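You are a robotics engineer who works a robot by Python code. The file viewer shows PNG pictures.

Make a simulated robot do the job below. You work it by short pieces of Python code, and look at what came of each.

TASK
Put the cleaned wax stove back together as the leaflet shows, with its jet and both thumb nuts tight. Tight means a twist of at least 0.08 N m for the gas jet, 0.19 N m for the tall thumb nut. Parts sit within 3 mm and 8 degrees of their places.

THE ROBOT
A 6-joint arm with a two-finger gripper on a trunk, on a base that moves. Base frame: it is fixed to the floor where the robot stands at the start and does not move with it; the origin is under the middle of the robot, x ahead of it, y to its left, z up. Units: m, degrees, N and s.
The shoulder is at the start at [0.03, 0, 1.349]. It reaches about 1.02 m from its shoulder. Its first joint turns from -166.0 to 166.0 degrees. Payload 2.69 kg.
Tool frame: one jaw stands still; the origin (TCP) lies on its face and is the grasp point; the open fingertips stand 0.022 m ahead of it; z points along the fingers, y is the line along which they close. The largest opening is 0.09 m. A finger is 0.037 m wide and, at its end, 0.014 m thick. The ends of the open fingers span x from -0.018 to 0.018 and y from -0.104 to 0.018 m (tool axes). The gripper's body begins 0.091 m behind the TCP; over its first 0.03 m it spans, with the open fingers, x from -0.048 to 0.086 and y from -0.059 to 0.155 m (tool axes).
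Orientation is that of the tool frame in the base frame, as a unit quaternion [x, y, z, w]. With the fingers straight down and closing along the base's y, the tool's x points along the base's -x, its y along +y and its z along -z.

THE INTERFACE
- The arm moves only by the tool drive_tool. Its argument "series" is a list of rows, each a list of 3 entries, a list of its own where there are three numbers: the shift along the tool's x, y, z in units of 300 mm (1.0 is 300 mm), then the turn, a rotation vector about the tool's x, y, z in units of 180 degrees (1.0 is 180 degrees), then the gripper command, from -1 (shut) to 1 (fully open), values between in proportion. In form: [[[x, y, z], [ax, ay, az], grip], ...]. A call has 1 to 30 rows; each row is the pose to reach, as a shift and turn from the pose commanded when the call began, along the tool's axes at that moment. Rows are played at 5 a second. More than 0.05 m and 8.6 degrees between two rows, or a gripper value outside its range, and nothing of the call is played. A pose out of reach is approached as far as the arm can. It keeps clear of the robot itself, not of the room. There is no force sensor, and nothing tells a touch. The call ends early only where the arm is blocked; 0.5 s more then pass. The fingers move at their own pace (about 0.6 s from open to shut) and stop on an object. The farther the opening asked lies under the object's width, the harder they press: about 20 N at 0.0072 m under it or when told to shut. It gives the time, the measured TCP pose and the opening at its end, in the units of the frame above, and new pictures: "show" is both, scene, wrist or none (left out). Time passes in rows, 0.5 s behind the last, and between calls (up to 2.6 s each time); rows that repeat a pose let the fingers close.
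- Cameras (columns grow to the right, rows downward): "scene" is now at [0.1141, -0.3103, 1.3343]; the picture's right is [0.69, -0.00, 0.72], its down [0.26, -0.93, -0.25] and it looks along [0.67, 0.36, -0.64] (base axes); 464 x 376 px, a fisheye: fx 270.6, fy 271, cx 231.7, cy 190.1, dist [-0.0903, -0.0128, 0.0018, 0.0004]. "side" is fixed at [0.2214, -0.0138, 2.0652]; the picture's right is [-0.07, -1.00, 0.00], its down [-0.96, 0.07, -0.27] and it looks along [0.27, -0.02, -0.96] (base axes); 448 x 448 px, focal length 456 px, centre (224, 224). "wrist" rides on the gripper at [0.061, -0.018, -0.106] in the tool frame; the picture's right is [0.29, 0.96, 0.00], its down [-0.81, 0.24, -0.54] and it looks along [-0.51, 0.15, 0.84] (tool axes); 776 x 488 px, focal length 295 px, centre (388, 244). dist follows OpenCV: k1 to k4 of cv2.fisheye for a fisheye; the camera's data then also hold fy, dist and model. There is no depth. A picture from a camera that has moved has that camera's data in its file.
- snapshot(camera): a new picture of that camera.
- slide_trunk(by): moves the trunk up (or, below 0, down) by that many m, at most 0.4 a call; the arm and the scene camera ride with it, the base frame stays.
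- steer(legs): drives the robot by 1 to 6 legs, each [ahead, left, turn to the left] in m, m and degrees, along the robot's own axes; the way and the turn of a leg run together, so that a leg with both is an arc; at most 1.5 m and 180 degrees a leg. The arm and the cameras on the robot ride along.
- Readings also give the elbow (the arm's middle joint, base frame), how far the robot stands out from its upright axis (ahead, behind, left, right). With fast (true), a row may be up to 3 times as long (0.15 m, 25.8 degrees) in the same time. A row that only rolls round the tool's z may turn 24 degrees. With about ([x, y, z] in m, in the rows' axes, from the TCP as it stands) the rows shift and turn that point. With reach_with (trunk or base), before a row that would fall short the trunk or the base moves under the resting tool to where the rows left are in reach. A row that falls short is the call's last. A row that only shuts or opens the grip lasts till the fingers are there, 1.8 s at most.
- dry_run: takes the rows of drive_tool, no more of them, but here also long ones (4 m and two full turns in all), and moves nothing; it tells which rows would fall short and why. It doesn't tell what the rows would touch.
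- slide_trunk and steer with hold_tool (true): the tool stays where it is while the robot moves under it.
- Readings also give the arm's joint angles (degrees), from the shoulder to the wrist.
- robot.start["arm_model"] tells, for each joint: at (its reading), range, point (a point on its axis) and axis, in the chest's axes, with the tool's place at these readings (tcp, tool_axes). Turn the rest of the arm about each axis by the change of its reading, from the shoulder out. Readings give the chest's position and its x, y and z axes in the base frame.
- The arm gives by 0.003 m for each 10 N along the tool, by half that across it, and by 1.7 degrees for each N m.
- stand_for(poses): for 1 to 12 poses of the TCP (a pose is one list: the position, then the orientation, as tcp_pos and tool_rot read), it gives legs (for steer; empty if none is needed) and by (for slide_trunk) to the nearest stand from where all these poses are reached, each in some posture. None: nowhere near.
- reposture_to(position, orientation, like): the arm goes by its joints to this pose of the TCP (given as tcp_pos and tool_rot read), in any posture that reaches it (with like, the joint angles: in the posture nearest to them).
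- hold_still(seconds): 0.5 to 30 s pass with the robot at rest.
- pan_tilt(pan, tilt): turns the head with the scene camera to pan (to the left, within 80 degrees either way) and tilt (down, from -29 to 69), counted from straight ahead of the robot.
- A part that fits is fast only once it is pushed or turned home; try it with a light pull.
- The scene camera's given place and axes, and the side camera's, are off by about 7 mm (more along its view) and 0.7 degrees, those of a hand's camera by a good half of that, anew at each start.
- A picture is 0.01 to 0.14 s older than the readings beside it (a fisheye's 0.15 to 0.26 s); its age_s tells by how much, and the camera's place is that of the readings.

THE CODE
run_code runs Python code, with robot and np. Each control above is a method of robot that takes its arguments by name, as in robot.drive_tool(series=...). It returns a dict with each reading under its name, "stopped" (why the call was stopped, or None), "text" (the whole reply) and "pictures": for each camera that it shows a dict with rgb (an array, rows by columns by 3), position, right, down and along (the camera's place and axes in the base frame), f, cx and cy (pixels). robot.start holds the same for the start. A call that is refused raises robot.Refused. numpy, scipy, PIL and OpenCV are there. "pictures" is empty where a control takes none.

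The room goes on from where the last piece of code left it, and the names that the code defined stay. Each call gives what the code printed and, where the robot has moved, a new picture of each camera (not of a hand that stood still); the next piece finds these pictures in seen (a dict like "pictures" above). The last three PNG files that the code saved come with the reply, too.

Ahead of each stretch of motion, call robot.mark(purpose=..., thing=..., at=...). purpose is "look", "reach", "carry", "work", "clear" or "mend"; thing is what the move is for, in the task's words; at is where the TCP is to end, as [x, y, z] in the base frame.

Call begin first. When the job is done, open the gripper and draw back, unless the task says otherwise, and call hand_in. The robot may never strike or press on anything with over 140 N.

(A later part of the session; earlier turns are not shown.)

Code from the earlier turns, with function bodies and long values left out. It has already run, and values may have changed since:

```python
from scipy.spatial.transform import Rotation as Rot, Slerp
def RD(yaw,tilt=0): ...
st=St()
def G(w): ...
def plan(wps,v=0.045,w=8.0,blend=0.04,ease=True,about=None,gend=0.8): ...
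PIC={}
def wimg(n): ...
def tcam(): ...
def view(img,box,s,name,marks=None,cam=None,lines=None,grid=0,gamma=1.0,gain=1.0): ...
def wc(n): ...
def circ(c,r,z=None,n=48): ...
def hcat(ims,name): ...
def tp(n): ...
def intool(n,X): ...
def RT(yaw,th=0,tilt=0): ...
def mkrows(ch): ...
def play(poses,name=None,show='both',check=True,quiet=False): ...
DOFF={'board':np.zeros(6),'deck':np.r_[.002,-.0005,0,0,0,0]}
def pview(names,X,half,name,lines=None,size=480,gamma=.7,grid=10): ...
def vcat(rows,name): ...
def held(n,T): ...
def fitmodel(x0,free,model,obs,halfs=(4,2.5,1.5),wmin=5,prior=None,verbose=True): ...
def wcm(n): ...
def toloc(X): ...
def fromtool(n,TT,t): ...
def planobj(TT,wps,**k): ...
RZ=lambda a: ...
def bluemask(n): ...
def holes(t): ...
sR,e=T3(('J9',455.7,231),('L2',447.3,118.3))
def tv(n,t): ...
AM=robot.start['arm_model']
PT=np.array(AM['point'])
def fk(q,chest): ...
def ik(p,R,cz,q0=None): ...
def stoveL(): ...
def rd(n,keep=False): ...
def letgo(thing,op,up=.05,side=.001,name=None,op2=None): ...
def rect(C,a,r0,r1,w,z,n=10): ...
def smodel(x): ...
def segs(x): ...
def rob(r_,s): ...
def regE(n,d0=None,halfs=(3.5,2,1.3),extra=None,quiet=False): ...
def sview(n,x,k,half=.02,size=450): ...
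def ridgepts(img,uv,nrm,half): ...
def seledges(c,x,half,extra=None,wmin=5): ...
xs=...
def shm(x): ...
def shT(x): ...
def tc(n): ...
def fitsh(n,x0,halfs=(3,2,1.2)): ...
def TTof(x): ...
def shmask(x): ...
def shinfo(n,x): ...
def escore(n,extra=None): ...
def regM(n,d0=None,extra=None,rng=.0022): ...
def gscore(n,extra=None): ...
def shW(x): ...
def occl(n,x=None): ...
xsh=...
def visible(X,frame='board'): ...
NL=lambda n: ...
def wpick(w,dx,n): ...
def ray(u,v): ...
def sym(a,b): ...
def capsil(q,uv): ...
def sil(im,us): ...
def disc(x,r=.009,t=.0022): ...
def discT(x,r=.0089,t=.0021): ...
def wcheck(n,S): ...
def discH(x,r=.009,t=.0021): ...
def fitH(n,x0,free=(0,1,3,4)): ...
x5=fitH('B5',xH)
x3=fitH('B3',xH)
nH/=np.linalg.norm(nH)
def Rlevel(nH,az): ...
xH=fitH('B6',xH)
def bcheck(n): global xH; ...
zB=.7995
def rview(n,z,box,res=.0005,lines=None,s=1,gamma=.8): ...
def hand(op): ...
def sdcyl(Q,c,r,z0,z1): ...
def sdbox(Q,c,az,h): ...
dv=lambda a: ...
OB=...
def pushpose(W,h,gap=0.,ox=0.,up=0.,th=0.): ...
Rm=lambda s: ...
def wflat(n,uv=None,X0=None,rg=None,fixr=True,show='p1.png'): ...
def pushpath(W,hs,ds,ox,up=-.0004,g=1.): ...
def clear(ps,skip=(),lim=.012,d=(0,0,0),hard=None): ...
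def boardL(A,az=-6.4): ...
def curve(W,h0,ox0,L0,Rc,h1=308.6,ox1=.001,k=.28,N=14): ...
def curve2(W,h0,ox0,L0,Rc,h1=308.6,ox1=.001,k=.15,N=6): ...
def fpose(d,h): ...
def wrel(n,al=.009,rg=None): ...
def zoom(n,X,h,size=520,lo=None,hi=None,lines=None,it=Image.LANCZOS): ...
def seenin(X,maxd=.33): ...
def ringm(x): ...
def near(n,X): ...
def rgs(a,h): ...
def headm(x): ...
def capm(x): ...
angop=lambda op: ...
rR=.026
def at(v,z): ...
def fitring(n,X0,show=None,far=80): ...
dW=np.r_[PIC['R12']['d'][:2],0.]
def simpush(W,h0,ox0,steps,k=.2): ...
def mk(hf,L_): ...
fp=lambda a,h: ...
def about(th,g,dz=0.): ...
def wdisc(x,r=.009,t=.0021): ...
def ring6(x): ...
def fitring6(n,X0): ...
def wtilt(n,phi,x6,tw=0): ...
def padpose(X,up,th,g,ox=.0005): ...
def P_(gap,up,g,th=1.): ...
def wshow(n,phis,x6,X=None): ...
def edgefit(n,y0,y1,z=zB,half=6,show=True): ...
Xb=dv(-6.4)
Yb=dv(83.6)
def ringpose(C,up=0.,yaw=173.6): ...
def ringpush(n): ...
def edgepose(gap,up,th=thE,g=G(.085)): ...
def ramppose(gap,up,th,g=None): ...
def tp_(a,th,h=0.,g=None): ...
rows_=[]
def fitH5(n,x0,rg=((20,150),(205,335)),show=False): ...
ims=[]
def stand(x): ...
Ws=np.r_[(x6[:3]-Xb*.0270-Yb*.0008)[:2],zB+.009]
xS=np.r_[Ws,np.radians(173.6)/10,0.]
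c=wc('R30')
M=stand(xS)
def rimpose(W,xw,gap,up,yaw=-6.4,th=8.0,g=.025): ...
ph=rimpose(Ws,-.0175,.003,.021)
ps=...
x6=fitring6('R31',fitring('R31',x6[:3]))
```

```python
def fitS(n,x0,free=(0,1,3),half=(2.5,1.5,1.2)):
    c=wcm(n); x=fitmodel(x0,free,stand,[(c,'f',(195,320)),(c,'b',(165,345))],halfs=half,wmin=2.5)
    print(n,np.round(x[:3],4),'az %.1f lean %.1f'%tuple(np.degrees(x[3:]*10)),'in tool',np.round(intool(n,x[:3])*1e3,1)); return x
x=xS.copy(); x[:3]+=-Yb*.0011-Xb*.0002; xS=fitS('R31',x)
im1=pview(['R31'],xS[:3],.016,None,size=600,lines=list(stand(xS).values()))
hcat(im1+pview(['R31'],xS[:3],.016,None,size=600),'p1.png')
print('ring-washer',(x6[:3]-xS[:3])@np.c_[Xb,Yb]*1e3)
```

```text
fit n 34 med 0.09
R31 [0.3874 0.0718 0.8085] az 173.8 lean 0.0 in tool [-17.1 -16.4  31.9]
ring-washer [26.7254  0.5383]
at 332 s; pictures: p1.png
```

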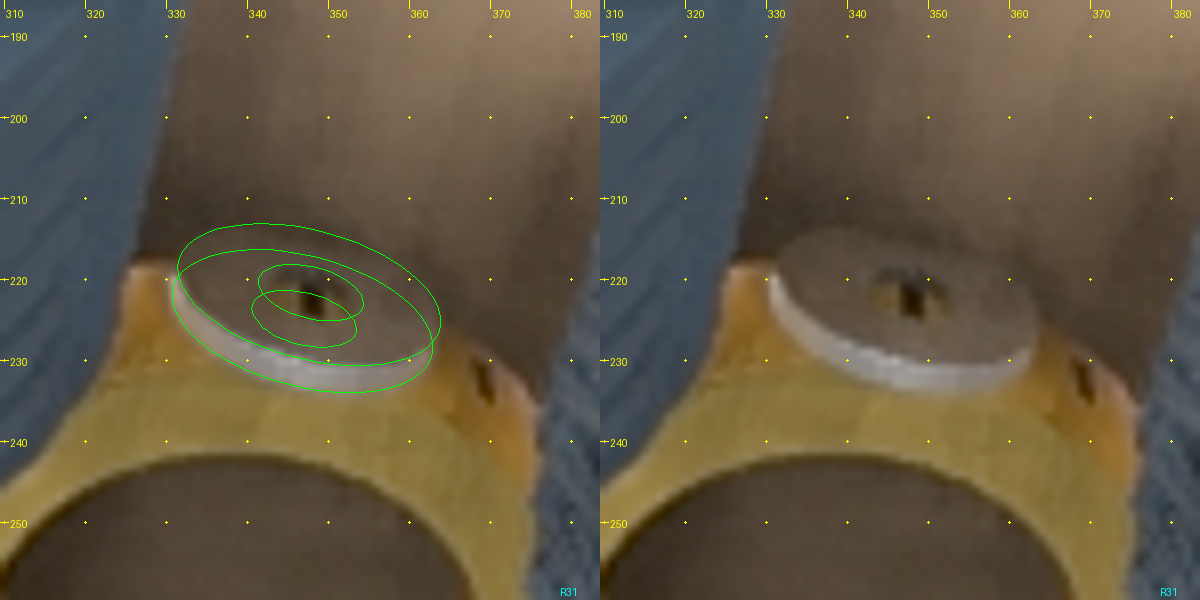

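```python
Ws=xS[:3].copy(); OB['washer']=('b',Ws,-6.4,np.array([.0011,.009,.009])); OB['ring']=('c',x6[:3],rR,.79,zB+.0139)
rp=lambda xw,gap,up,g=None: rimpose(Ws,xw,gap,up,-6.2)[:2]+(st.g if g is None else G(g),)
ps=[rp(-.0178,.0033,.015),rp(-.0178,.0033,.007),rp(-.0175,.0033,.002),rp(-.0155,.003,.0012),rp(-.0135,.003,.0012),rp(-.012,.003,.0012)]
clear(ps[:3],d=dW,hard=.001,lim=.009)
robot.mark(purpose='mend',thing='washer',at=[float(a) for a in ps[-1][0]])
r=play(ps,'R32',show='wrist'); PIC['R32']['d']=np.r_[dW,0,0,0]
x6=fitring6('R32',fitring('R32',x6[:3]+Xb*.001)); x=fitS('R32',xS); print('ring-washer',(x6[:3]-x[:3])@np.c_[Xb,Yb]*1e3)
hcat(pview(['R32'],x[:3],.018,None,size=700,lines=list(stand(x).values()))+pview(['R32'],x[:3],.018,None,size=700),'p1.png')
```

```text
3 rows; mov-bench 0.2@2, fix-bench 1.0@2, fix-washer 2.5@2, fix-ring 3.8@2, mov-ring 4.3@2, mov-washer 4.9@2
Traceback (most recent call last):
  File "code226", line 4, in <module>
    clear(ps[:3],d=dW,hard=.001,lim=.009)
    ~~~~~^^^^^^^^^^^^^^^^^^^^^^^^^^^^^^^^
  File "code179", line 9, in clear
    if hard is not None and vals and min(vals)<hard*1e3: raise RuntimeError('too close')
                                                         ^^^^^^^^^^^^^^^^^^^^^^^^^^^^^^^
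RuntimeError: too close
at 332 s; pictures: none, as the robot has not moved
```

```python
ps=[rp(-.0178,.0033,.015),rp(-.0178,.0033,.007),rp(-.0175,.0033,.0025),rp(-.0155,.003,.0018),rp(-.0135,.003,.0018),rp(-.012,.003,.0018)]
clear(ps[:3],d=dW,hard=.001,lim=.009,skip=('bench',))
robot.mark(purpose='mend',thing='washer',at=[float(a) for a in ps[-1][0]])
r=play(ps,'R32',show='wrist'); PIC['R32']['d']=np.r_[dW,0,0,0]
x6=fitring6('R32',fitring('R32',x6[:3]+Xb*.001)); x=fitS('R32',xS); print('ring-washer',(x6[:3]-x[:3])@np.c_[Xb,Yb]*1e3)
hcat(pview(['R32'],x[:3],.018,None,size=700,lines=list(stand(x).values()))+pview(['R32'],x[:3],.018,None,size=700),'p1.png')
```

```text
3 rows; fix-washer 2.5@2, fix-ring 3.9@2, mov-ring 4.3@2, mov-washer 4.9@2
t 333.2 tcp [0.3806 0.0839 0.823 ] yaw -6.6 err mm [ 5.  -0.7 -0.2] rot err [-0.42  0.02 -0.35] open 0.0256 J [-28.7, 22.6, 0.0, 131.5, 16.9, 22.2, 19.8] chestz 1.0209 stop None
fit n 101 med 0.17
fit n 149 med 0.11
R32 ring [0.4141 0.0696 0.8134] tilt [0. 0.] in tool [-38.7 -11.4   8.2]
fit n 42 med 0.08
R32 [0.387  0.0718 0.8085] az 174.0 lean 0.0 in tool [-11.6 -12.8  13. ]
ring-washer [27.0943  0.7478]
at 333 s; pictures: scene, wrist, side, p1.png
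```

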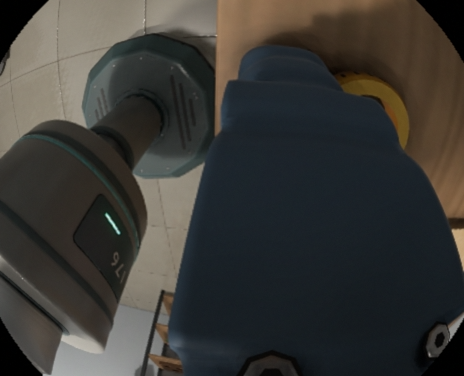

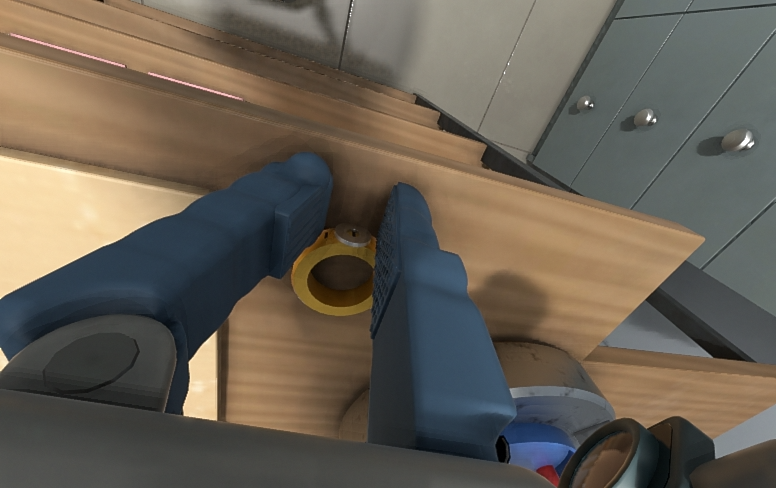

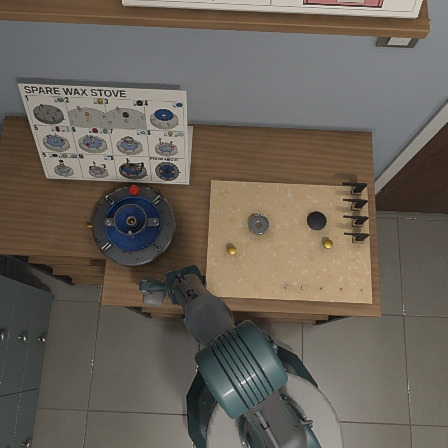

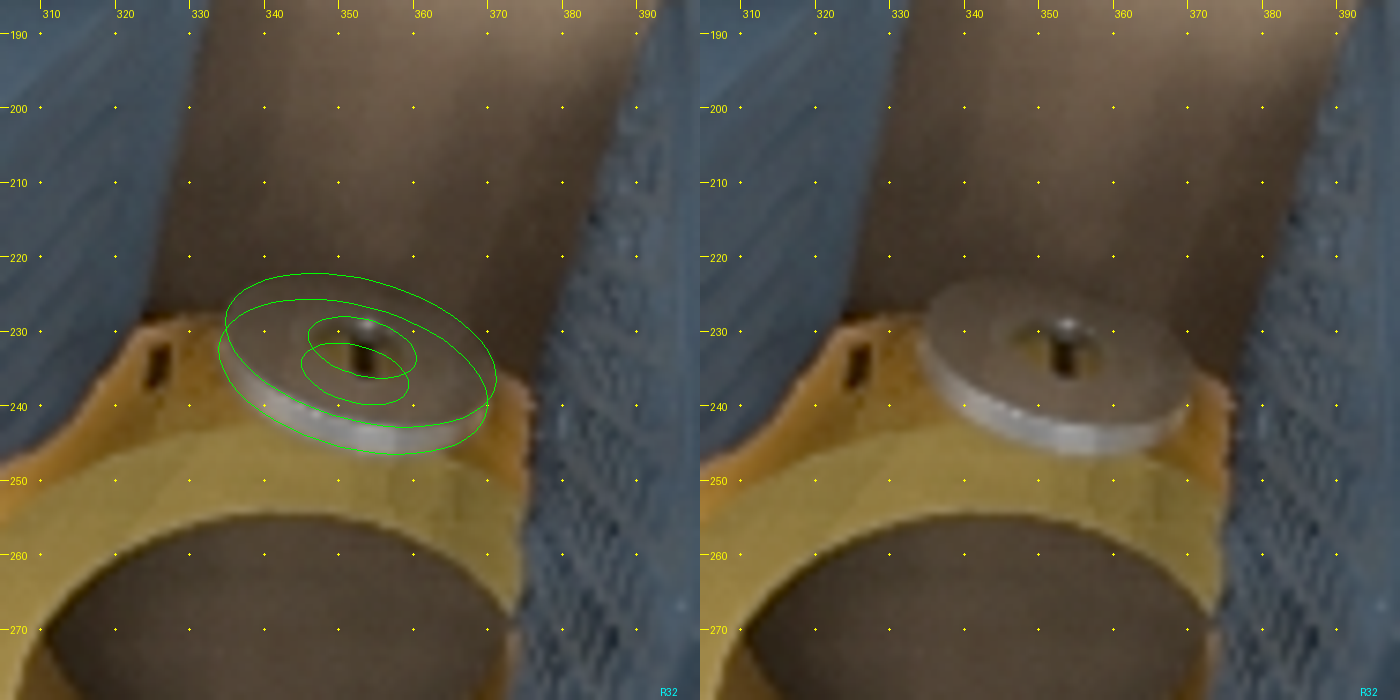

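```python
Ws=x[:3].copy(); xS=x.copy()
ps=[rp(-.0102,.0028,.0015),rp(-.0088,.0022,.0012),rp(-.0086,.0012,.001)]
robot.mark(purpose='mend',thing='washer',at=[float(a) for a in ps[-1][0]])
r=play(ps,'R33',show='wrist'); PIC['R33']['d']=np.r_[dW,0,0,0]
x6=fitring6('R33',fitring('R33',x6[:3]+Xb*.002)); x=fitS('R33',xS); print('ring-washer',(x6[:3]-x[:3])@np.c_[Xb,Yb]*1e3)
hcat(pview(['R33'],x[:3],.018,None,size=700,lines=list(stand(x).values()))+pview(['R33'],x[:3],.018,None,size=700),'p1.png')
```

```text
t 334.1 tcp [0.3822 0.0813 0.8212] yaw -6.6 err mm [ 3.8 -1.2 -1.2] rot err [-0.42  0.02 -0.35] open 0.0256 J [-28.2, 22.8, 0.0, 131.3, 17.0, 22.2, 19.1] chestz 1.0209 stop None
fit n 99 med 0.10
fit n 146 med 0.11
R33 ring [0.4169 0.0681 0.8131] tilt [-0.  -0.1] in tool [-38.7 -10.7   7.8]
fit n 42 med 0.11
R33 [0.3872 0.0722 0.8085] az 173.0 lean 0.0 in tool [ -8.7 -10.5  12.5]
ring-washer [30.0362 -0.7377]
at 334 s; pictures: scene, wrist, side, p1.png
```

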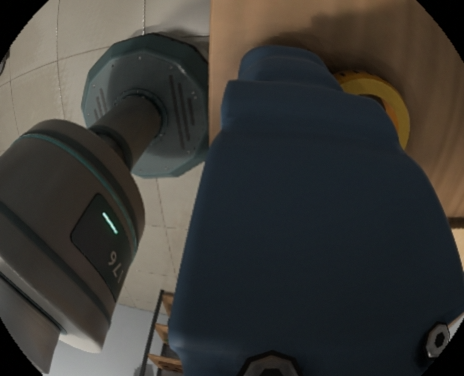

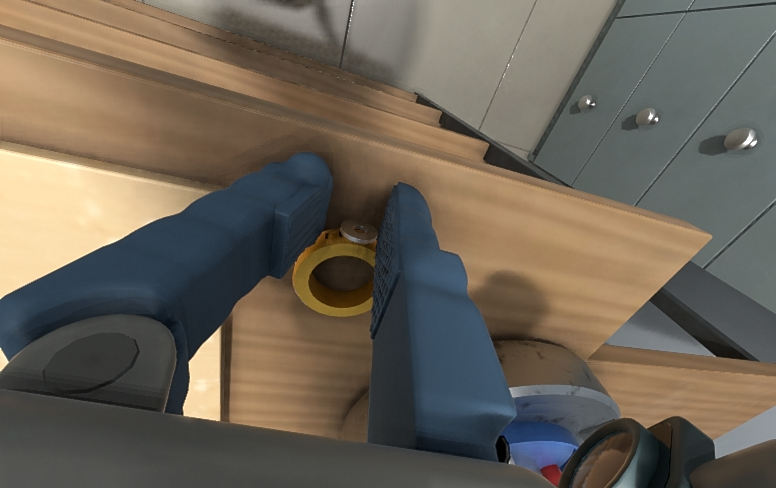

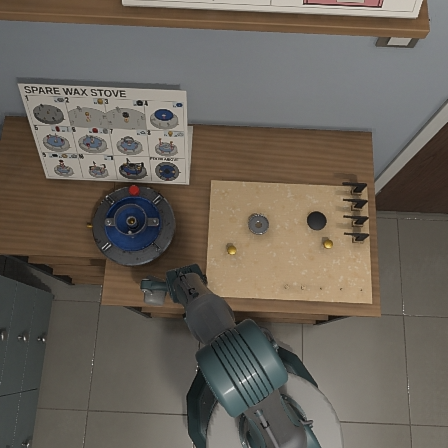

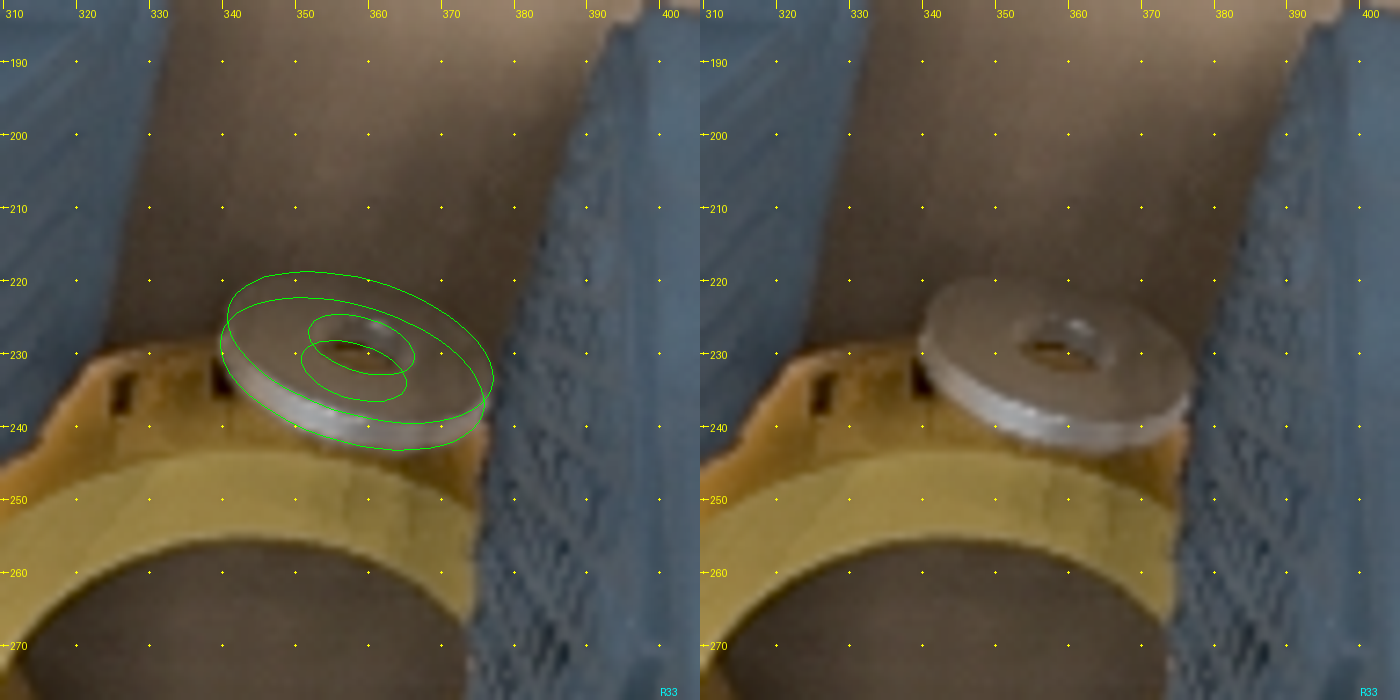

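```python
Ws=x[:3].copy(); xS=x.copy()
ps=[rp(-.0087,.0008,.0002),rp(-.0087,.0002,-.0004),rp(-.0087,.0002,-.0004),rp(-.0087,.0002,-.0004,.0153),rp(-.0087,.0002,-.0004,.0153)]
robot.mark(purpose='mend',thing='washer',at=[float(a) for a in ps[-1][0]])
r=play(ps,'R34',show='wrist'); PIC['R34']['d']=np.r_[dW,0,0,0]
x6=fitring6('R34',fitring('R34',x6[:3]+Xb*.001)); x=fitS('R34',xS); x2=fitS('R34',x,(0,1,3,4))
hcat(pview(['R34'],x[:3],.018,None,size=700,lines=list(stand(x).values()))+pview(['R34'],x[:3],.018,None,size=700),'p1.png')
```

```text
t 335.8 tcp [0.3825 0.0811 0.8207] yaw -6.4 err mm [ 4.2 -0.7 -0.3] rot err [-0.42  0.01 -0.24] open 0.0158 J [-28.1, 22.9, 0.0, 131.3, 17.1, 22.2, 19.0] chestz 1.021 stop None
fit n 90 med 0.11
fit n 123 med 0.10
R34 ring [0.4215 0.0706 0.8126] tilt [-0.   0.1] in tool [-43.   -6.9   7.4]
fit n 18 med 0.14
R34 [0.3867 0.0722 0.8085] az 173.3 lean 0.0 in tool [-8.3 -9.6 11.2]
fit n 20 med 0.10
R34 [0.3875 0.0719 0.8085] az 173.2 lean -5.1 in tool [-9.1 -9.8 11.2]
at 336 s; pictures: scene, wrist, side, p1.png
```

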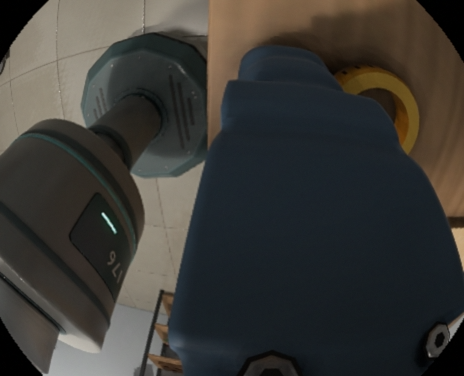

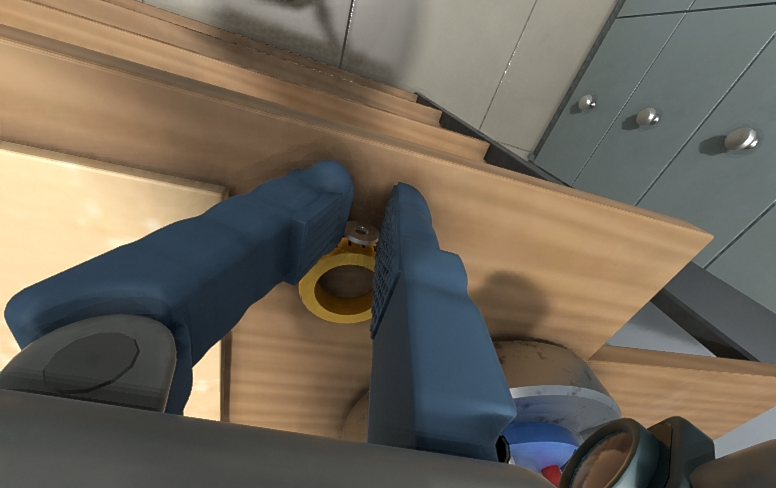

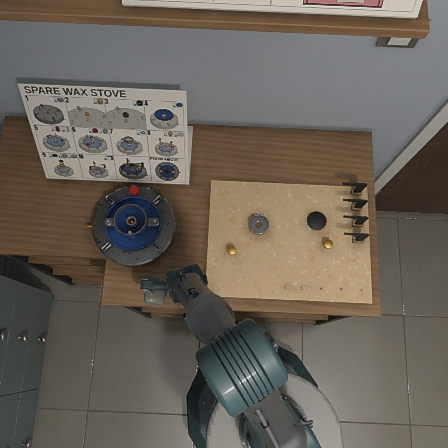

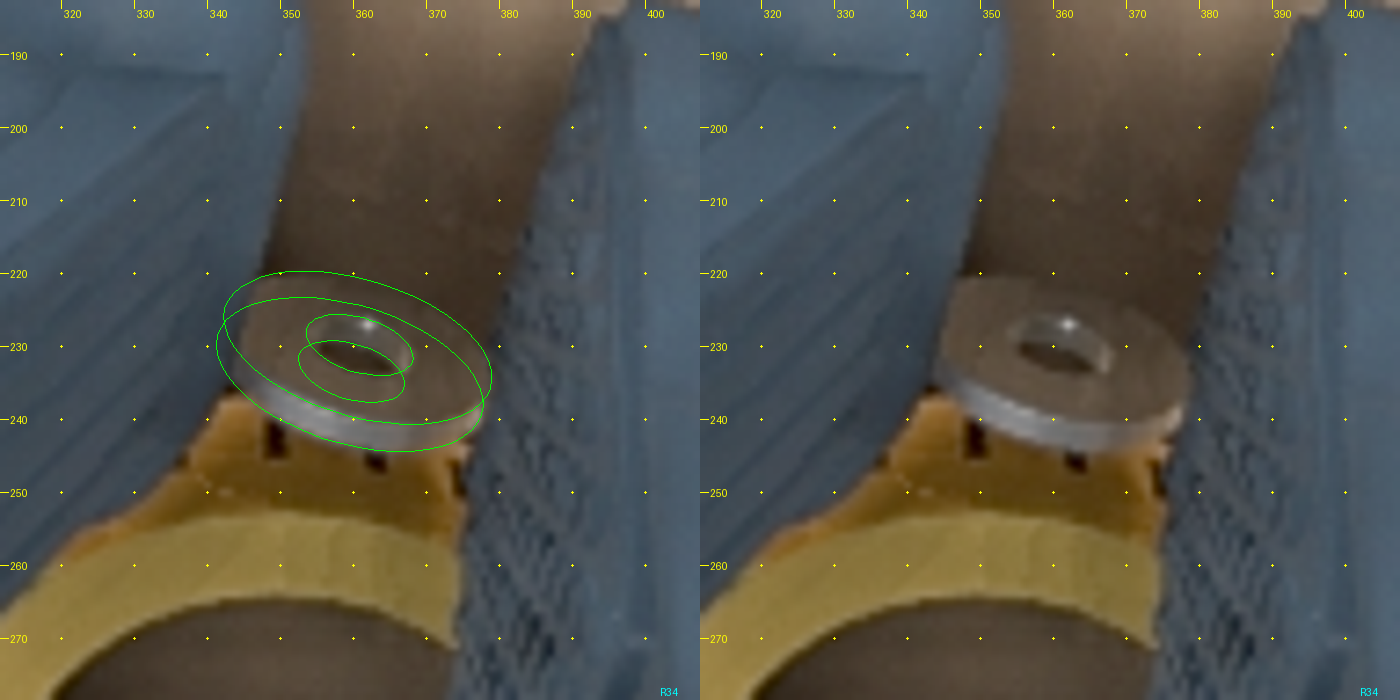

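```python
p0=st.p.copy()
ps=[(p0+[0,0,z],st.R,st.g) for z in (.002,.0055)]
robot.mark(purpose='mend',thing='washer',at=[float(a) for a in ps[-1][0]])
r=play(ps,'R35',show='wrist'); PIC['R35']['d']=np.r_[dW,0,0,0]
x0=np.r_[-.0083,-.0096,.0112,0,0]
ims=[]
for n in ('R34','R35','B7'):
    x=fitH5(n,x0 if n!='B7' else x5); M=discH(x)
    ims.append(view(wimg(n),(330,200,395,260),8,None,cam=tcam(),lines=[M['u'],M['d'],M['h']],gamma=.7))
vcat([ims,[view(wimg(n),(330,200,395,260),8,None,gamma=.7) for n in ('R34','R35','B7')]],'p1.png')
```

```text
t 336.5 tcp [0.382  0.0805 0.8255] yaw -6.4 err mm [ 3.7 -1.3 -1. ] rot err [-0.42  0.01 -0.24] open 0.0158 J [-28.1, 22.4, 0.0, 131.1, 16.5, 22.9, 19.6] chestz 1.0209 stop None
R34 [-10.48  -9.16  14.84] roll -0.2 pitch 0.2
R35 [-10.53  -9.15  15.07] roll 0.3 pitch 0.7
B7 [-7.04 -9.55 12.49] roll -6.6 pitch 14.7
at 337 s; pictures: scene, wrist, side, p1.png
```

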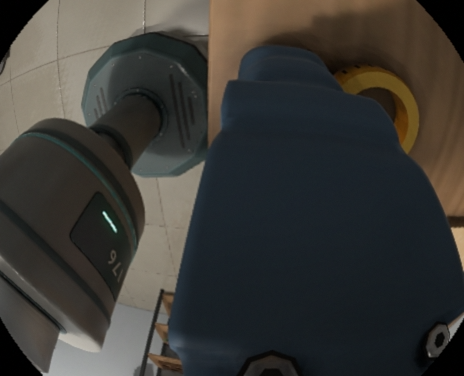

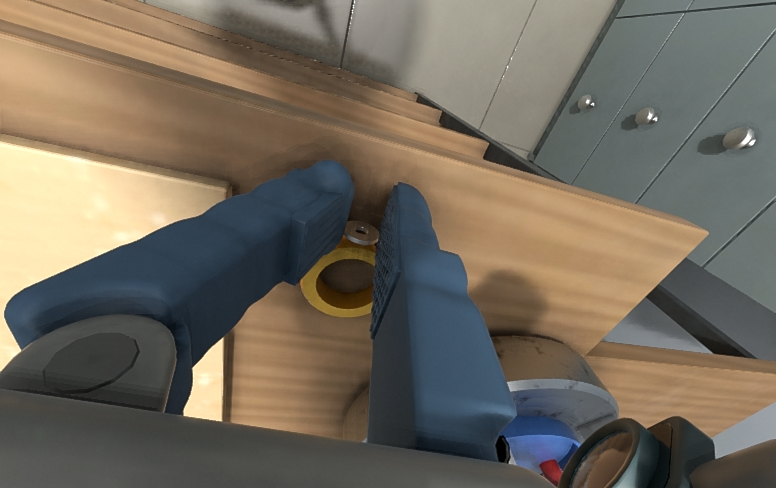

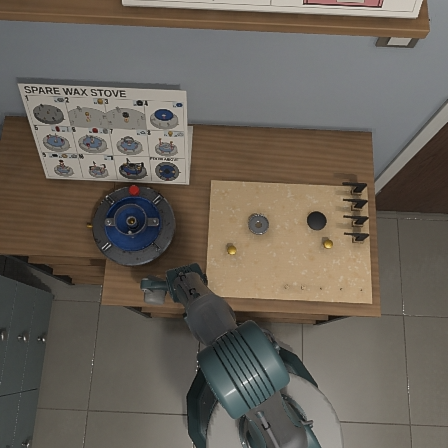

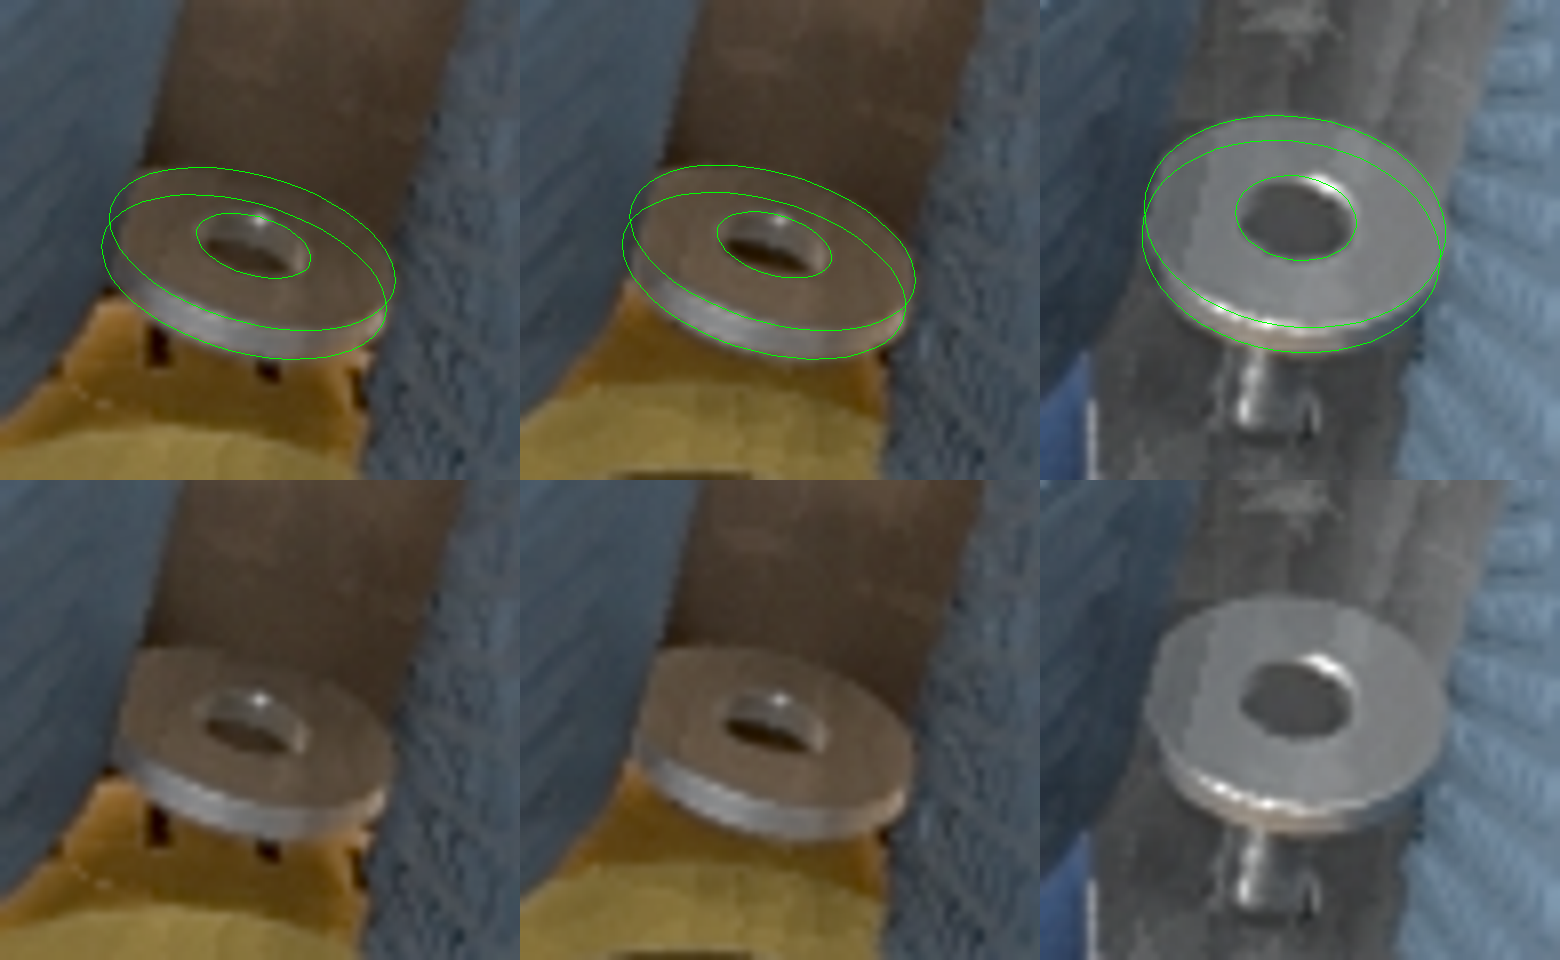

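```python
rB=x6[:3].copy(); rB[2]=zB+.0139; OB['ring']=('c',rB,rR,.79,rB[2]); OB.pop('washer',None); print(rB)
def fitHz(n,x0,free=(0,1,3,4)):
    c=tc(n); c['fm']=None
    x=fitmodel(x0,free,discH,[(c,'u',(0,125)),(c,'d',(205,335)),(c,'u',(215,325)),(c,'h',(170,370))],halfs=(2,1.5,1.2),wmin=2,verbose=False)
    print(n,np.round(x[:3]*1e3,2),'roll %.1f pitch %.1f'%tuple(np.degrees(x[3:]*10))); return x
xH=fitHz('R35',np.r_[-.0088,-.0094,.012,0,0]); fitHz('R34',xH)
nt=np.array([1,-.07,-.115]); nt/=np.linalg.norm(nt); Ri=Rlevel(nt,74.5)
dD=np.array([.0058,-.0009,-.0005]); Tw=xH[:3].copy()
pI=sR-Ri.apply(Tw)-dD; fw=dv(74.5)
_hand=hand
def hand(op):
    P_=_hand(op); a=np.radians(np.arange(0,360,30))
    P_['wrist']=np.array([(.05*np.cos(t),-.003+.055*np.sin(t),z) for t in a for z in (-.17,-.2,-.24,-.28)]); return P_
Rs_=st.R; Rm=lambda s: Rs_*Rot.from_rotvec((Rs_.inv()*Ri).as_rotvec()*s)
ps=plan([(st.p+[0,0,.03],Rm(.03),None,.015),(np.array([.46,.06,.90]),Rm(.5),None,.03),(pI-fw*.045+[-.005,0,.028],Rm(.95),None,.03),(pI-fw*.012+[0,0,.011],Ri,None,.015),(pI+[0,0,.008],Ri,None,.007)],blend=.02,w=7.5)
clear(ps,d=dD*.7,lim=.03)
q=np.array([-28,22,0,131,16,23,20])
for p,R,g in ps: q,er=ik(p,R,1.02,q); print(p,q,er)
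print(robot.dry_run(series=mkrows(ps))['text'])
clear([(pI-[0,0,.003],Ri,st.g)],d=dD,lim=.03)
print(fk(np.array([-4.4,44.1,0,112.9,102.9,69.1,26.4]),np.array([.0006,-.1405,1.02]))[0], [np.round(np.array(a)-np.array(AM['tcp']),3) for a in PT[4:]], AM['tool_axes'])
```

```text
[0.4215 0.0706 0.8134]
R35 [-8.75 -9.48 12.  ] roll 0.1 pitch -0.7
R34 [-8.85 -9.49 12.  ] roll 0.1 pitch -1.3
22 rows; fix-ring -0.8@0, fix-sR 3.3@19, mov-ring 3.9@0, mov-sR 9.4@21, fix-shield 11.4@21, fix-bench 11.6@0, mov-bench 13.5@0, mov-shield 13.9@21, mov-tray 19.8@21, fix-tray 20.1@21, mov-board 28.2@0
[0.3783 0.0818 0.8345] [-28.  21.   0. 131.  18.  24.  18.] 0.0
[0.3796 0.0814 0.8496] [-27.  20.   0. 131.  21.  27.  17.] 0.0
[0.3888 0.079  0.8614] [-23.  20.   0. 129.  28.  32.  12.] 0.0
[0.3993 0.0762 0.8676] [-19.  21.   0. 127.  35.  37.   9.] 0.0
[0.4098 0.0734 0.8733] [-16.  22.   0. 125.  40.  41.   6.] 0.0
[0.4204 0.0706 0.8789] [-12.  23.   0. 124.  45.  45.   5.] 0.0
[0.431  0.0677 0.8845] [ -9.  25.   0. 122.  49.  49.   5.] 0.0
[0.4415 0.0649 0.8902] [ -7.  27.   0. 121.  53.  53.   5.] 0.0
[0.4525 0.0627 0.8955] [ -4.  28.   0. 120.  57.  57.   6.] 0.0
[0.4645 0.0621 0.9001] [ -2.  30.   0. 118.  61.  61.   8.] 0.0
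[0.4779 0.0636 0.9037] [ -1.  32.   0. 117.  66.  64.   9.] 0.0
[0.4921 0.0664 0.9066] [  0.  34.   0. 116.  70.  67.  11.] 0.0
[0.5063 0.0692 0.9095] [  1.  36.   0. 115.  75.  69.  13.] 0.0
[0.5206 0.072  0.9124] [  1.  38.   0. 115.  80.  71.  15.] 0.0
[0.5348 0.0748 0.9153] [  2.  40.   0. 114.  85.  74.  18.] 0.0
[0.549  0.0777 0.9182] [  2.  42.   0. 114.  90.  75.  20.] 0.0
[0.5635 0.0849 0.9183] [  1.  43.   0. 114.  96.  77.  22.] 0.0
[0.5723 0.0971 0.9129] [ -1.  45.   0. 114. 101.  78.  23.] 0.0
[0.5766 0.1072 0.9077] [ -2.  46.   0. 114. 103.  78.  23.] 0.0
[0.5795 0.1149 0.9043] [ -3.  47.   0. 113. 105.  78.  23.] 0.0
[0.5815 0.1214 0.9023] [ -4.  47.   0. 113. 106.  77.  23.] 0.0
[0.5823 0.1242 0.9016] [ -4.  47.   0. 113. 106.  77.  23.] 0.0
every row is in reach
1 rows; fix-sR 5.4@0, mov-sR 6.4@0, mov-tray 8.6@0, fix-tray 8.9@0, fix-shield 11.1@0, mov-shield 12.1@0, mov-base 24.6@0, mov-sock2 24.7@0, fix-base 24.9@0
[0.5838 0.1223 0.8962] [array([-0.009,  0.173,  0.426]), array([-0.   ,  0.001,  0.238]), array([-0.   ,  0.001,  0.168])] [[-1.0, -0.0001, -0.0005], [-0.0001, 1.0, -0.0035], [0.0005, -0.0035, -1.0]]
at 337 s; pictures: scene, wrist, side
```

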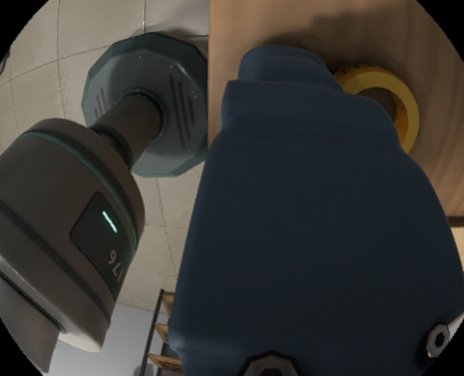

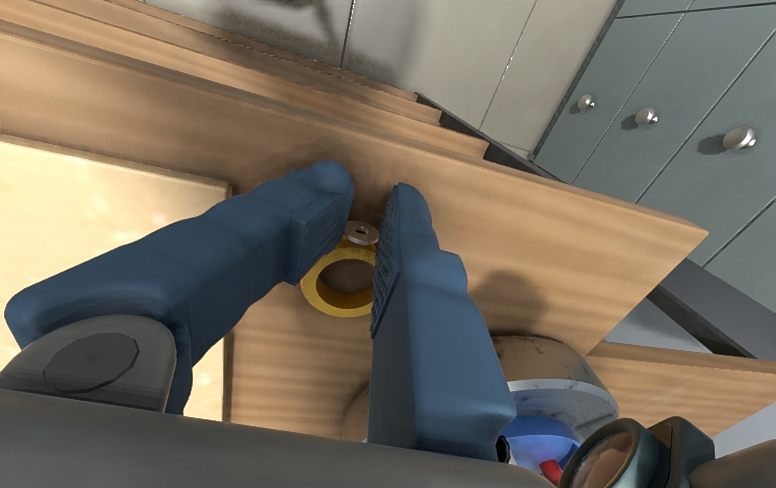

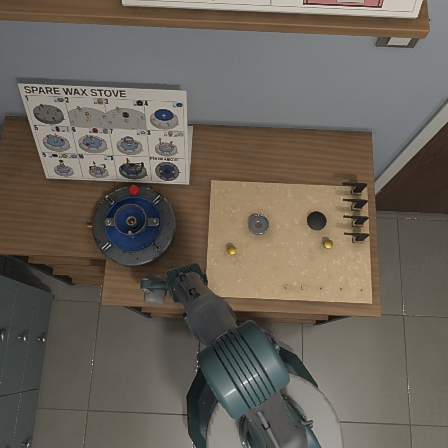

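```python
ps=plan([(st.p+[-.002,0,.03],Rm(.03),None,.015),(np.array([.46,.06,.90]),Rm(.5),None,.03),(pI-fw*.045+[-.002,0,.032],Rm(.95),None,.03),(pI-fw*.010+[0,0,.015],Ri,None,.015),(pI+[0,0,.008],Ri,None,.007)],blend=.02,w=7.5)
clear(ps[3:],d=dD*.7,lim=.015,hard=.004)
robot.mark(purpose='carry',thing='washer',at=[float(a) for a in pI])
r=play(ps,'R36',show='wrist')
def bchk(n,rng=.001,keep=True):
    global xH
    xH=fitHz(n,xH); PIC[n]['d']=DOFF['deck'].copy(); regM(n,extra=occl(n),rng=rng)
    if keep: DOFF['deck']=PIC[n]['d'].copy()
    M=discH(xH); p,R=tp(n); X=held(n,xH[:3]); e=X-sR; print('washer mid-plane from the stud tip: along %.2f right %.2f up %.2f'%(e@fw*1e3,e@dv(-15.5)*1e3,e[2]*1e3))
    c=wc(n); L_=[p+R.apply(M['u']),p+R.apply(M['h']),circ(sR,.0023),circ(sR,.003,z=.8712)]
    hcat([view(c['rgb'],(325,200,395,275),10,None,cam=c,lines=L_,grid=10,gamma=.7),view(c['rgb'],(325,200,395,275),10,None,grid=10,gamma=.7)],'p1.png'); return e
e=bchk('R36',.002)
```

```text
19 rows; fix-sR 3.7@17, mov-sR 9.4@18, fix-shield 11.4@18, mov-shield 13.9@18
Traceback (most recent call last):
  File "code232", line 2, in <module>
    clear(ps[3:],d=dD*.7,lim=.015,hard=.004)
    ~~~~~^^^^^^^^^^^^^^^^^^^^^^^^^^^^^^^^^^^
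  File "code179", line 9, in clear
    if hard is not None and vals and min(vals)<hard*1e3: raise RuntimeError('too close')
                                                         ^^^^^^^^^^^^^^^^^^^^^^^^^^^^^^^
RuntimeError: too close
at 337 s; pictures: none, as the robot has not moved
```

```python
robot.mark(purpose='carry',thing='washer',at=[float(a) for a in pI])
r=play(ps,'R36',show='wrist')
def bchk(n,rng=.001,keep=True):
    global xH
    xH=fitHz(n,xH); PIC[n]['d']=DOFF['deck'].copy(); regM(n,extra=occl(n),rng=rng)
    if keep: DOFF['deck']=PIC[n]['d'].copy()
    M=discH(xH); p,R=tp(n); X=held(n,xH[:3]); e=X-sR; print('washer mid-plane from the stud tip: along %.2f right %.2f up %.2f'%(e@fw*1e3,e@dv(-15.5)*1e3,e[2]*1e3))
    c=wc(n); L_=[p+R.apply(M['u']),p+R.apply(M['h']),circ(sR,.0023),circ(sR,.003,z=.8712)]
    hcat([view(c['rgb'],(325,200,395,275),10,None,cam=c,lines=L_,grid=10,gamma=.7),view(c['rgb'],(325,200,395,275),10,None,grid=10,gamma=.7)],'p1.png'); return e
e=bchk('R36',.002)
```

```text
t 341.3 tcp [0.5863 0.1221 0.901 ] yaw -134.9 err mm [ 4.  -2.1 -0.6] rot err [-0.21 -0.17  0.14] open 0.0158 J [-3.7, 47.0, 0.0, 112.6, 106.0, 77.2, 23.3] chestz 1.0198 stop None
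R36 [-8.7 -9.6 12. ] roll -0.4 pitch -0.4
R36 edges 82 med 0.12 d mm [ 6.3  -0.14 -1.72] deg [ 0.02 -0.13  0.6 ]
scores [60, 59, 43, 41]
washer mid-plane from the stud tip: along 0.78 right 0.07 up 6.84
at 341 s; pictures: scene, wrist, side, p1.png
```

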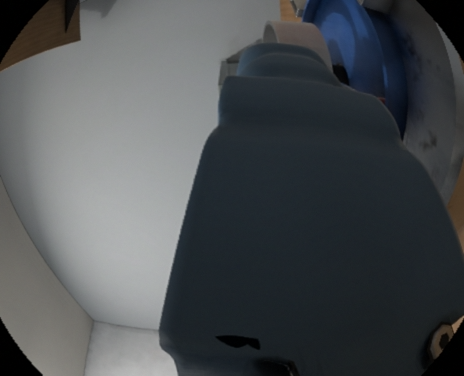

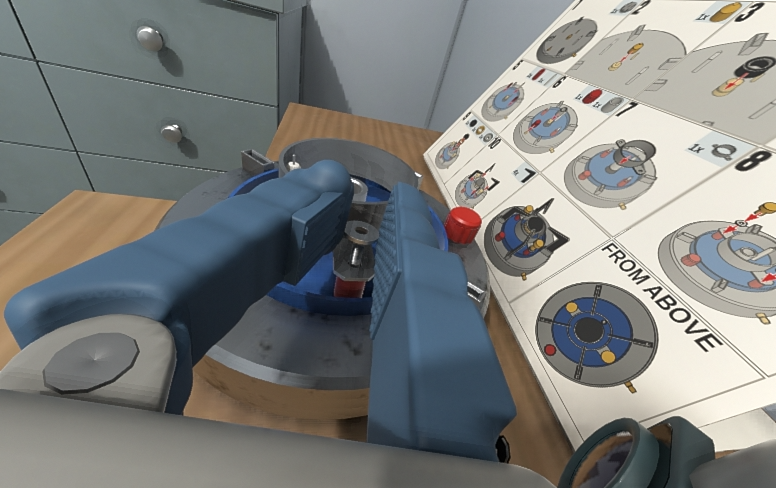

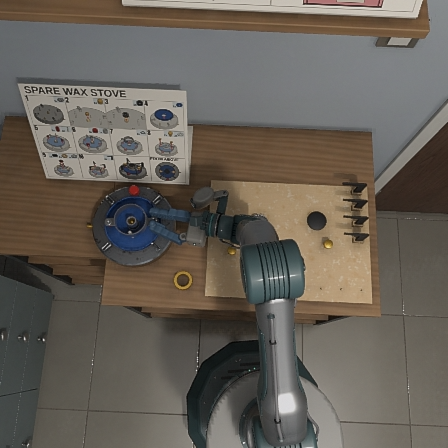

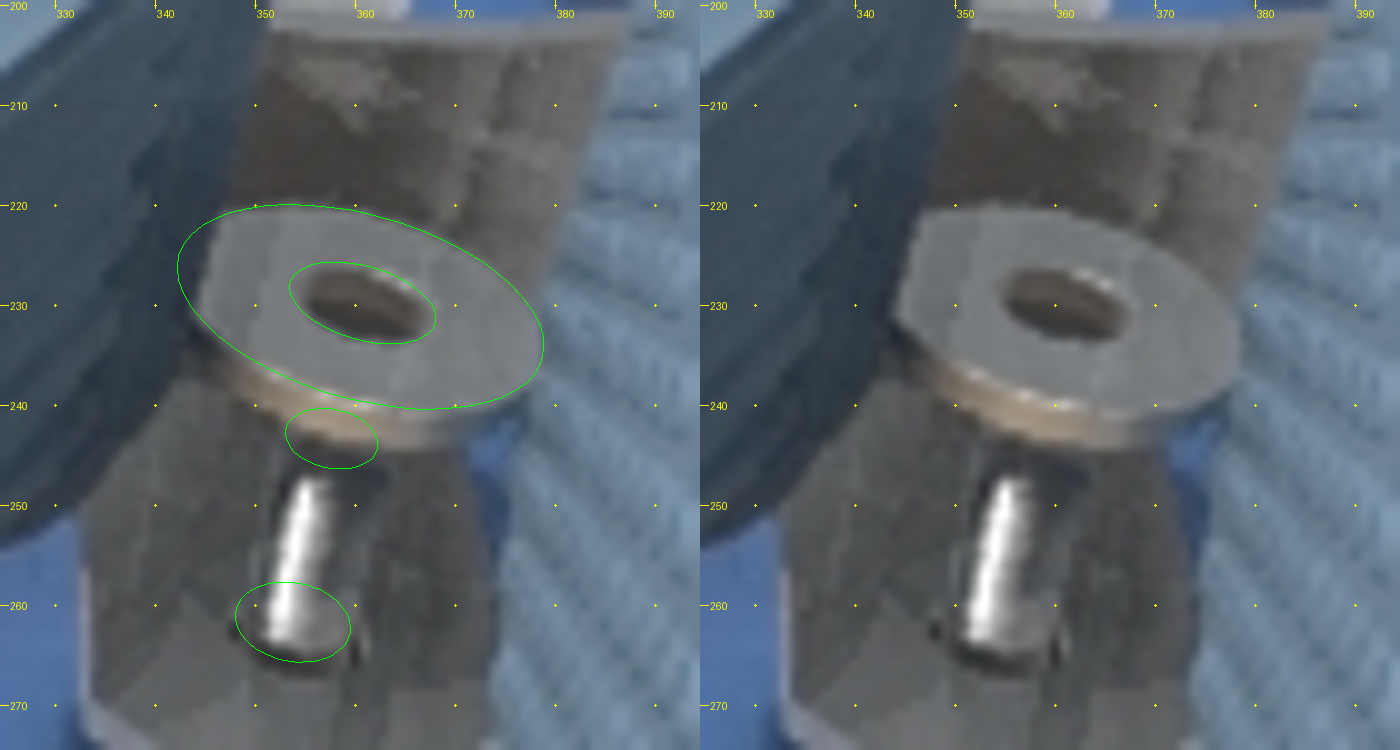

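```python
print(np.round(xs,4),np.round(xsh,4))
c=wc('R36'); view(c['rgb'],(150,120,520,430),4,'p1.png',cam=c,lines=list(smodel(xs).values())+[shW(xsh)[k] for k in ('to','ti')],gamma=.7)
```

```text
[ 0.5852  0.1999  0.8562  0.0772  0.0746  0.5849  0.2    -0.0055  0.0812  0.1073  0.0045  0.8599] [ 0.5852  0.2004  0.8686 -0.0006  0.0002  0.1514]
at 341 s; pictures: p1.png
```

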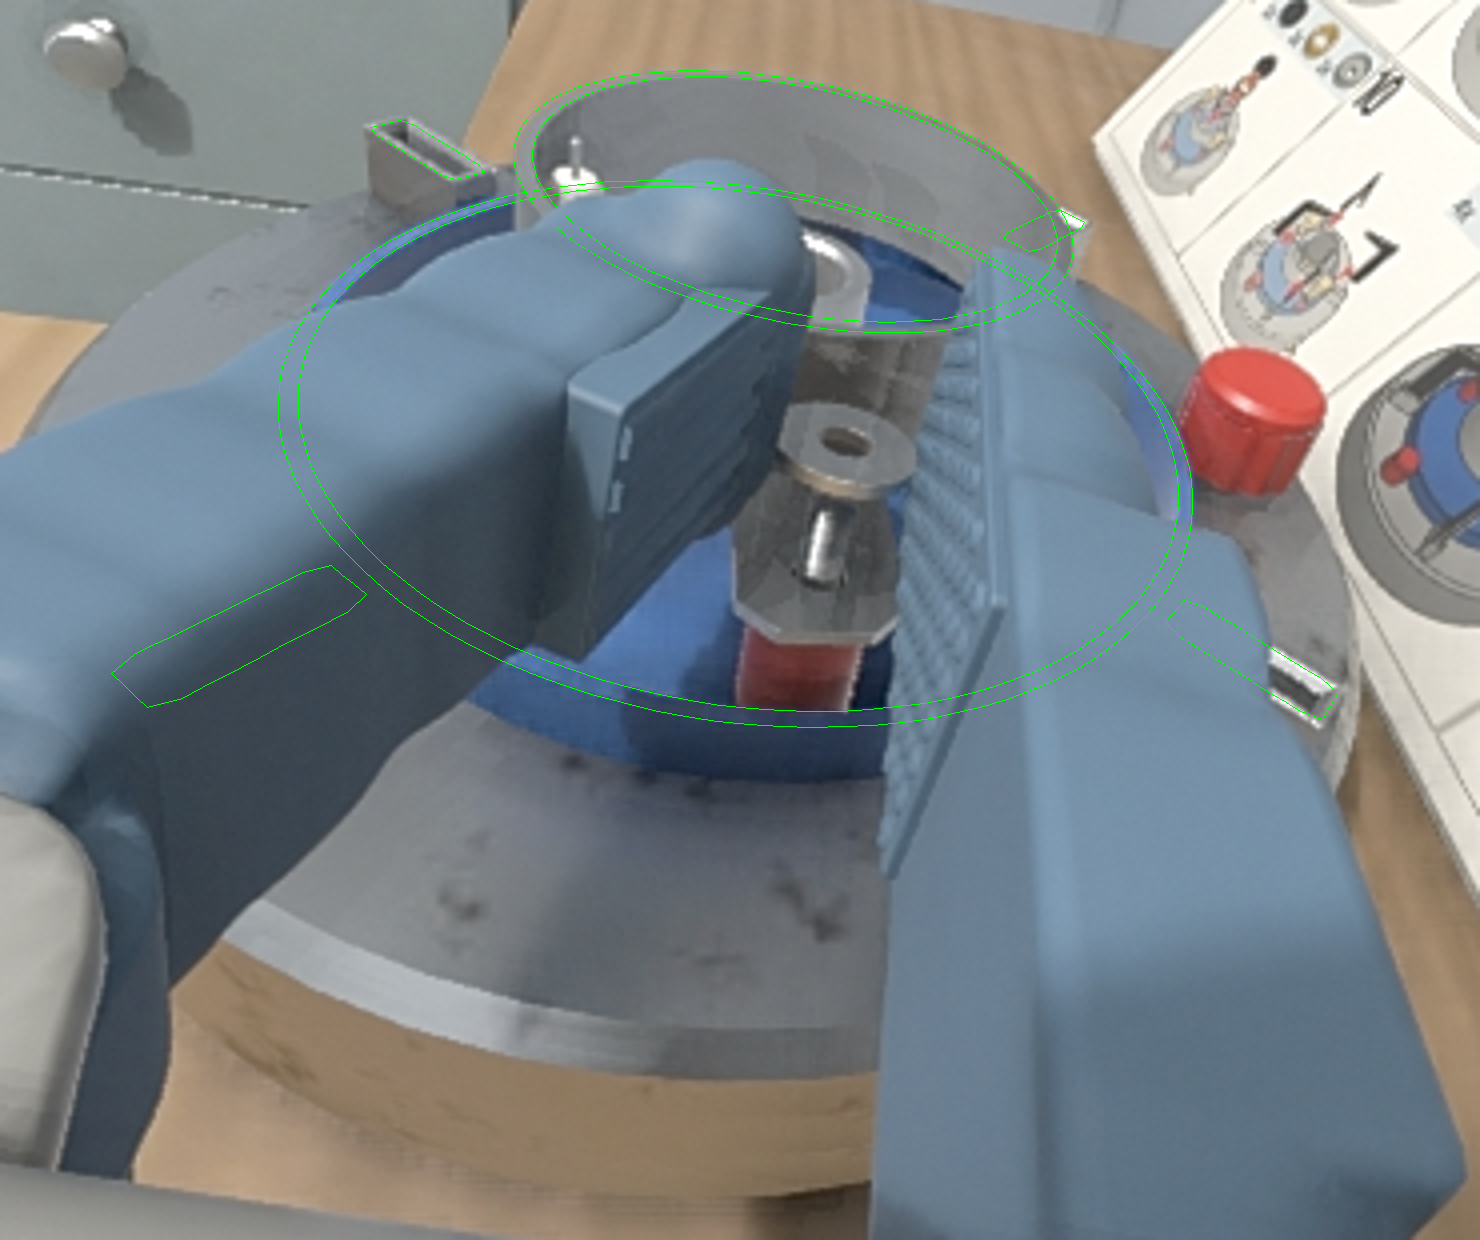

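```python
def shfit(n):
    c=wcm(n); a=near(n,xsh[:3])
    x=fitmodel(xsh,(0,1,2),shW,[(c,'to',rgs(a+180,100),0),(c,'ti',rgs(a+180,100),0),(c,'to',rgs(a,25),0),(c,'ti',rgs(a,25),0)],halfs=(1.5,1.2,1.0),wmin=3,verbose=False)
    e=x[:3]-xsh[:3]; print(n,'shield seen at: along %.2f right %.2f up %.2f'%(e@fw*1e3,e@dv(-15.5)*1e3,e[2]*1e3),'d',np.round(PIC[n]['d'][:3]*1e3,1)); return e
for n in ('B6','B7','B8','B11','R36'): shfit(n)
d36=PIC['R36']['d'].copy()
for d0 in ([.0058,-.0009,-.0005],[.0063,-.0001,-.0017],[.0068,.0007,-.0027]):
    regE('R36',np.r_[d0,d36[3:]],halfs=(1.8,1.3,1.2),extra=occl('R36')); e=held('R36',xH[:3])-sR; print('   along %.2f right %.2f up %.2f'%(e@fw*1e3,e@dv(-15.5)*1e3,e[2]*1e3))
PIC['R36']['d']=d36
```

```text
B6 shield seen at: along -0.54 right 0.21 up 0.08 d [ 6.1 -1.  -0.6]
B7 shield seen at: along -0.50 right 0.13 up 0.05 d [ 5.6 -0.7 -0.3]
B8 shield seen at: along -0.58 right 0.23 up 0.13 d [ 6.  -0.7 -0.5]
B11 shield seen at: along -1.02 right 0.29 up 0.25 d [ 5.7 -1.4 -0.6]
R36 shield seen at: along -0.55 right 0.41 up 0.06 d [ 6.3 -0.1 -1.7]
R36 edges 61 med 0.12 d mm [ 4.8  -1.58  0.34] deg [-0.04 -0.11  0.68]
   along -1.04 right -1.00 up 8.88
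R36 edges 82 med 0.12 d mm [ 6.27 -0.14 -1.66] deg [-0.   -0.15  0.6 ]
   along 0.77 right 0.04 up 6.88
R36 edges 82 med 0.12 d mm [ 6.29 -0.14 -1.67] deg [ 0.01 -0.15  0.62]
   along 0.77 right 0.07 up 6.87
at 341 s; pictures: none, as the robot has not moved
```

```python
rt=dv(-15.5); p0=st.p.copy(); dl=-fw*.0004+rt*.0003
play([(p0+dl*.7+[0,0,-.002],st.R,st.g),(p0+dl+[0,0,-.0036],st.R,st.g),(p0+dl+[0,0,-.0043],st.R,st.g)],'R37',show='wrist')
e=bchk('R37'); shfit('R37')
```

```text
t 342.2 tcp [0.5871 0.1218 0.8964] yaw -135.0 err mm [ 4.6 -2.  -0.9] rot err [-0.22 -0.18 -0.09] open 0.0158 J [-3.7, 47.6, 0.0, 112.4, 106.1, 77.3, 22.9] chestz 1.0198 stop None
R37 [-8.69 -9.5  12.  ] roll 0.2 pitch -0.8
R37 edges 98 med 0.10 d mm [ 6.1   0.3  -1.18] deg [-0.1  -0.17  0.62]
scores [68, 68, 68, 68]
washer mid-plane from the stud tip: along 0.73 right 0.17 up 3.05
R37 shield seen at: along -0.04 right 0.20 up -0.07 d [ 6.1  0.3 -1.2]
at 342 s; pictures: scene, wrist, side, p1.png
```

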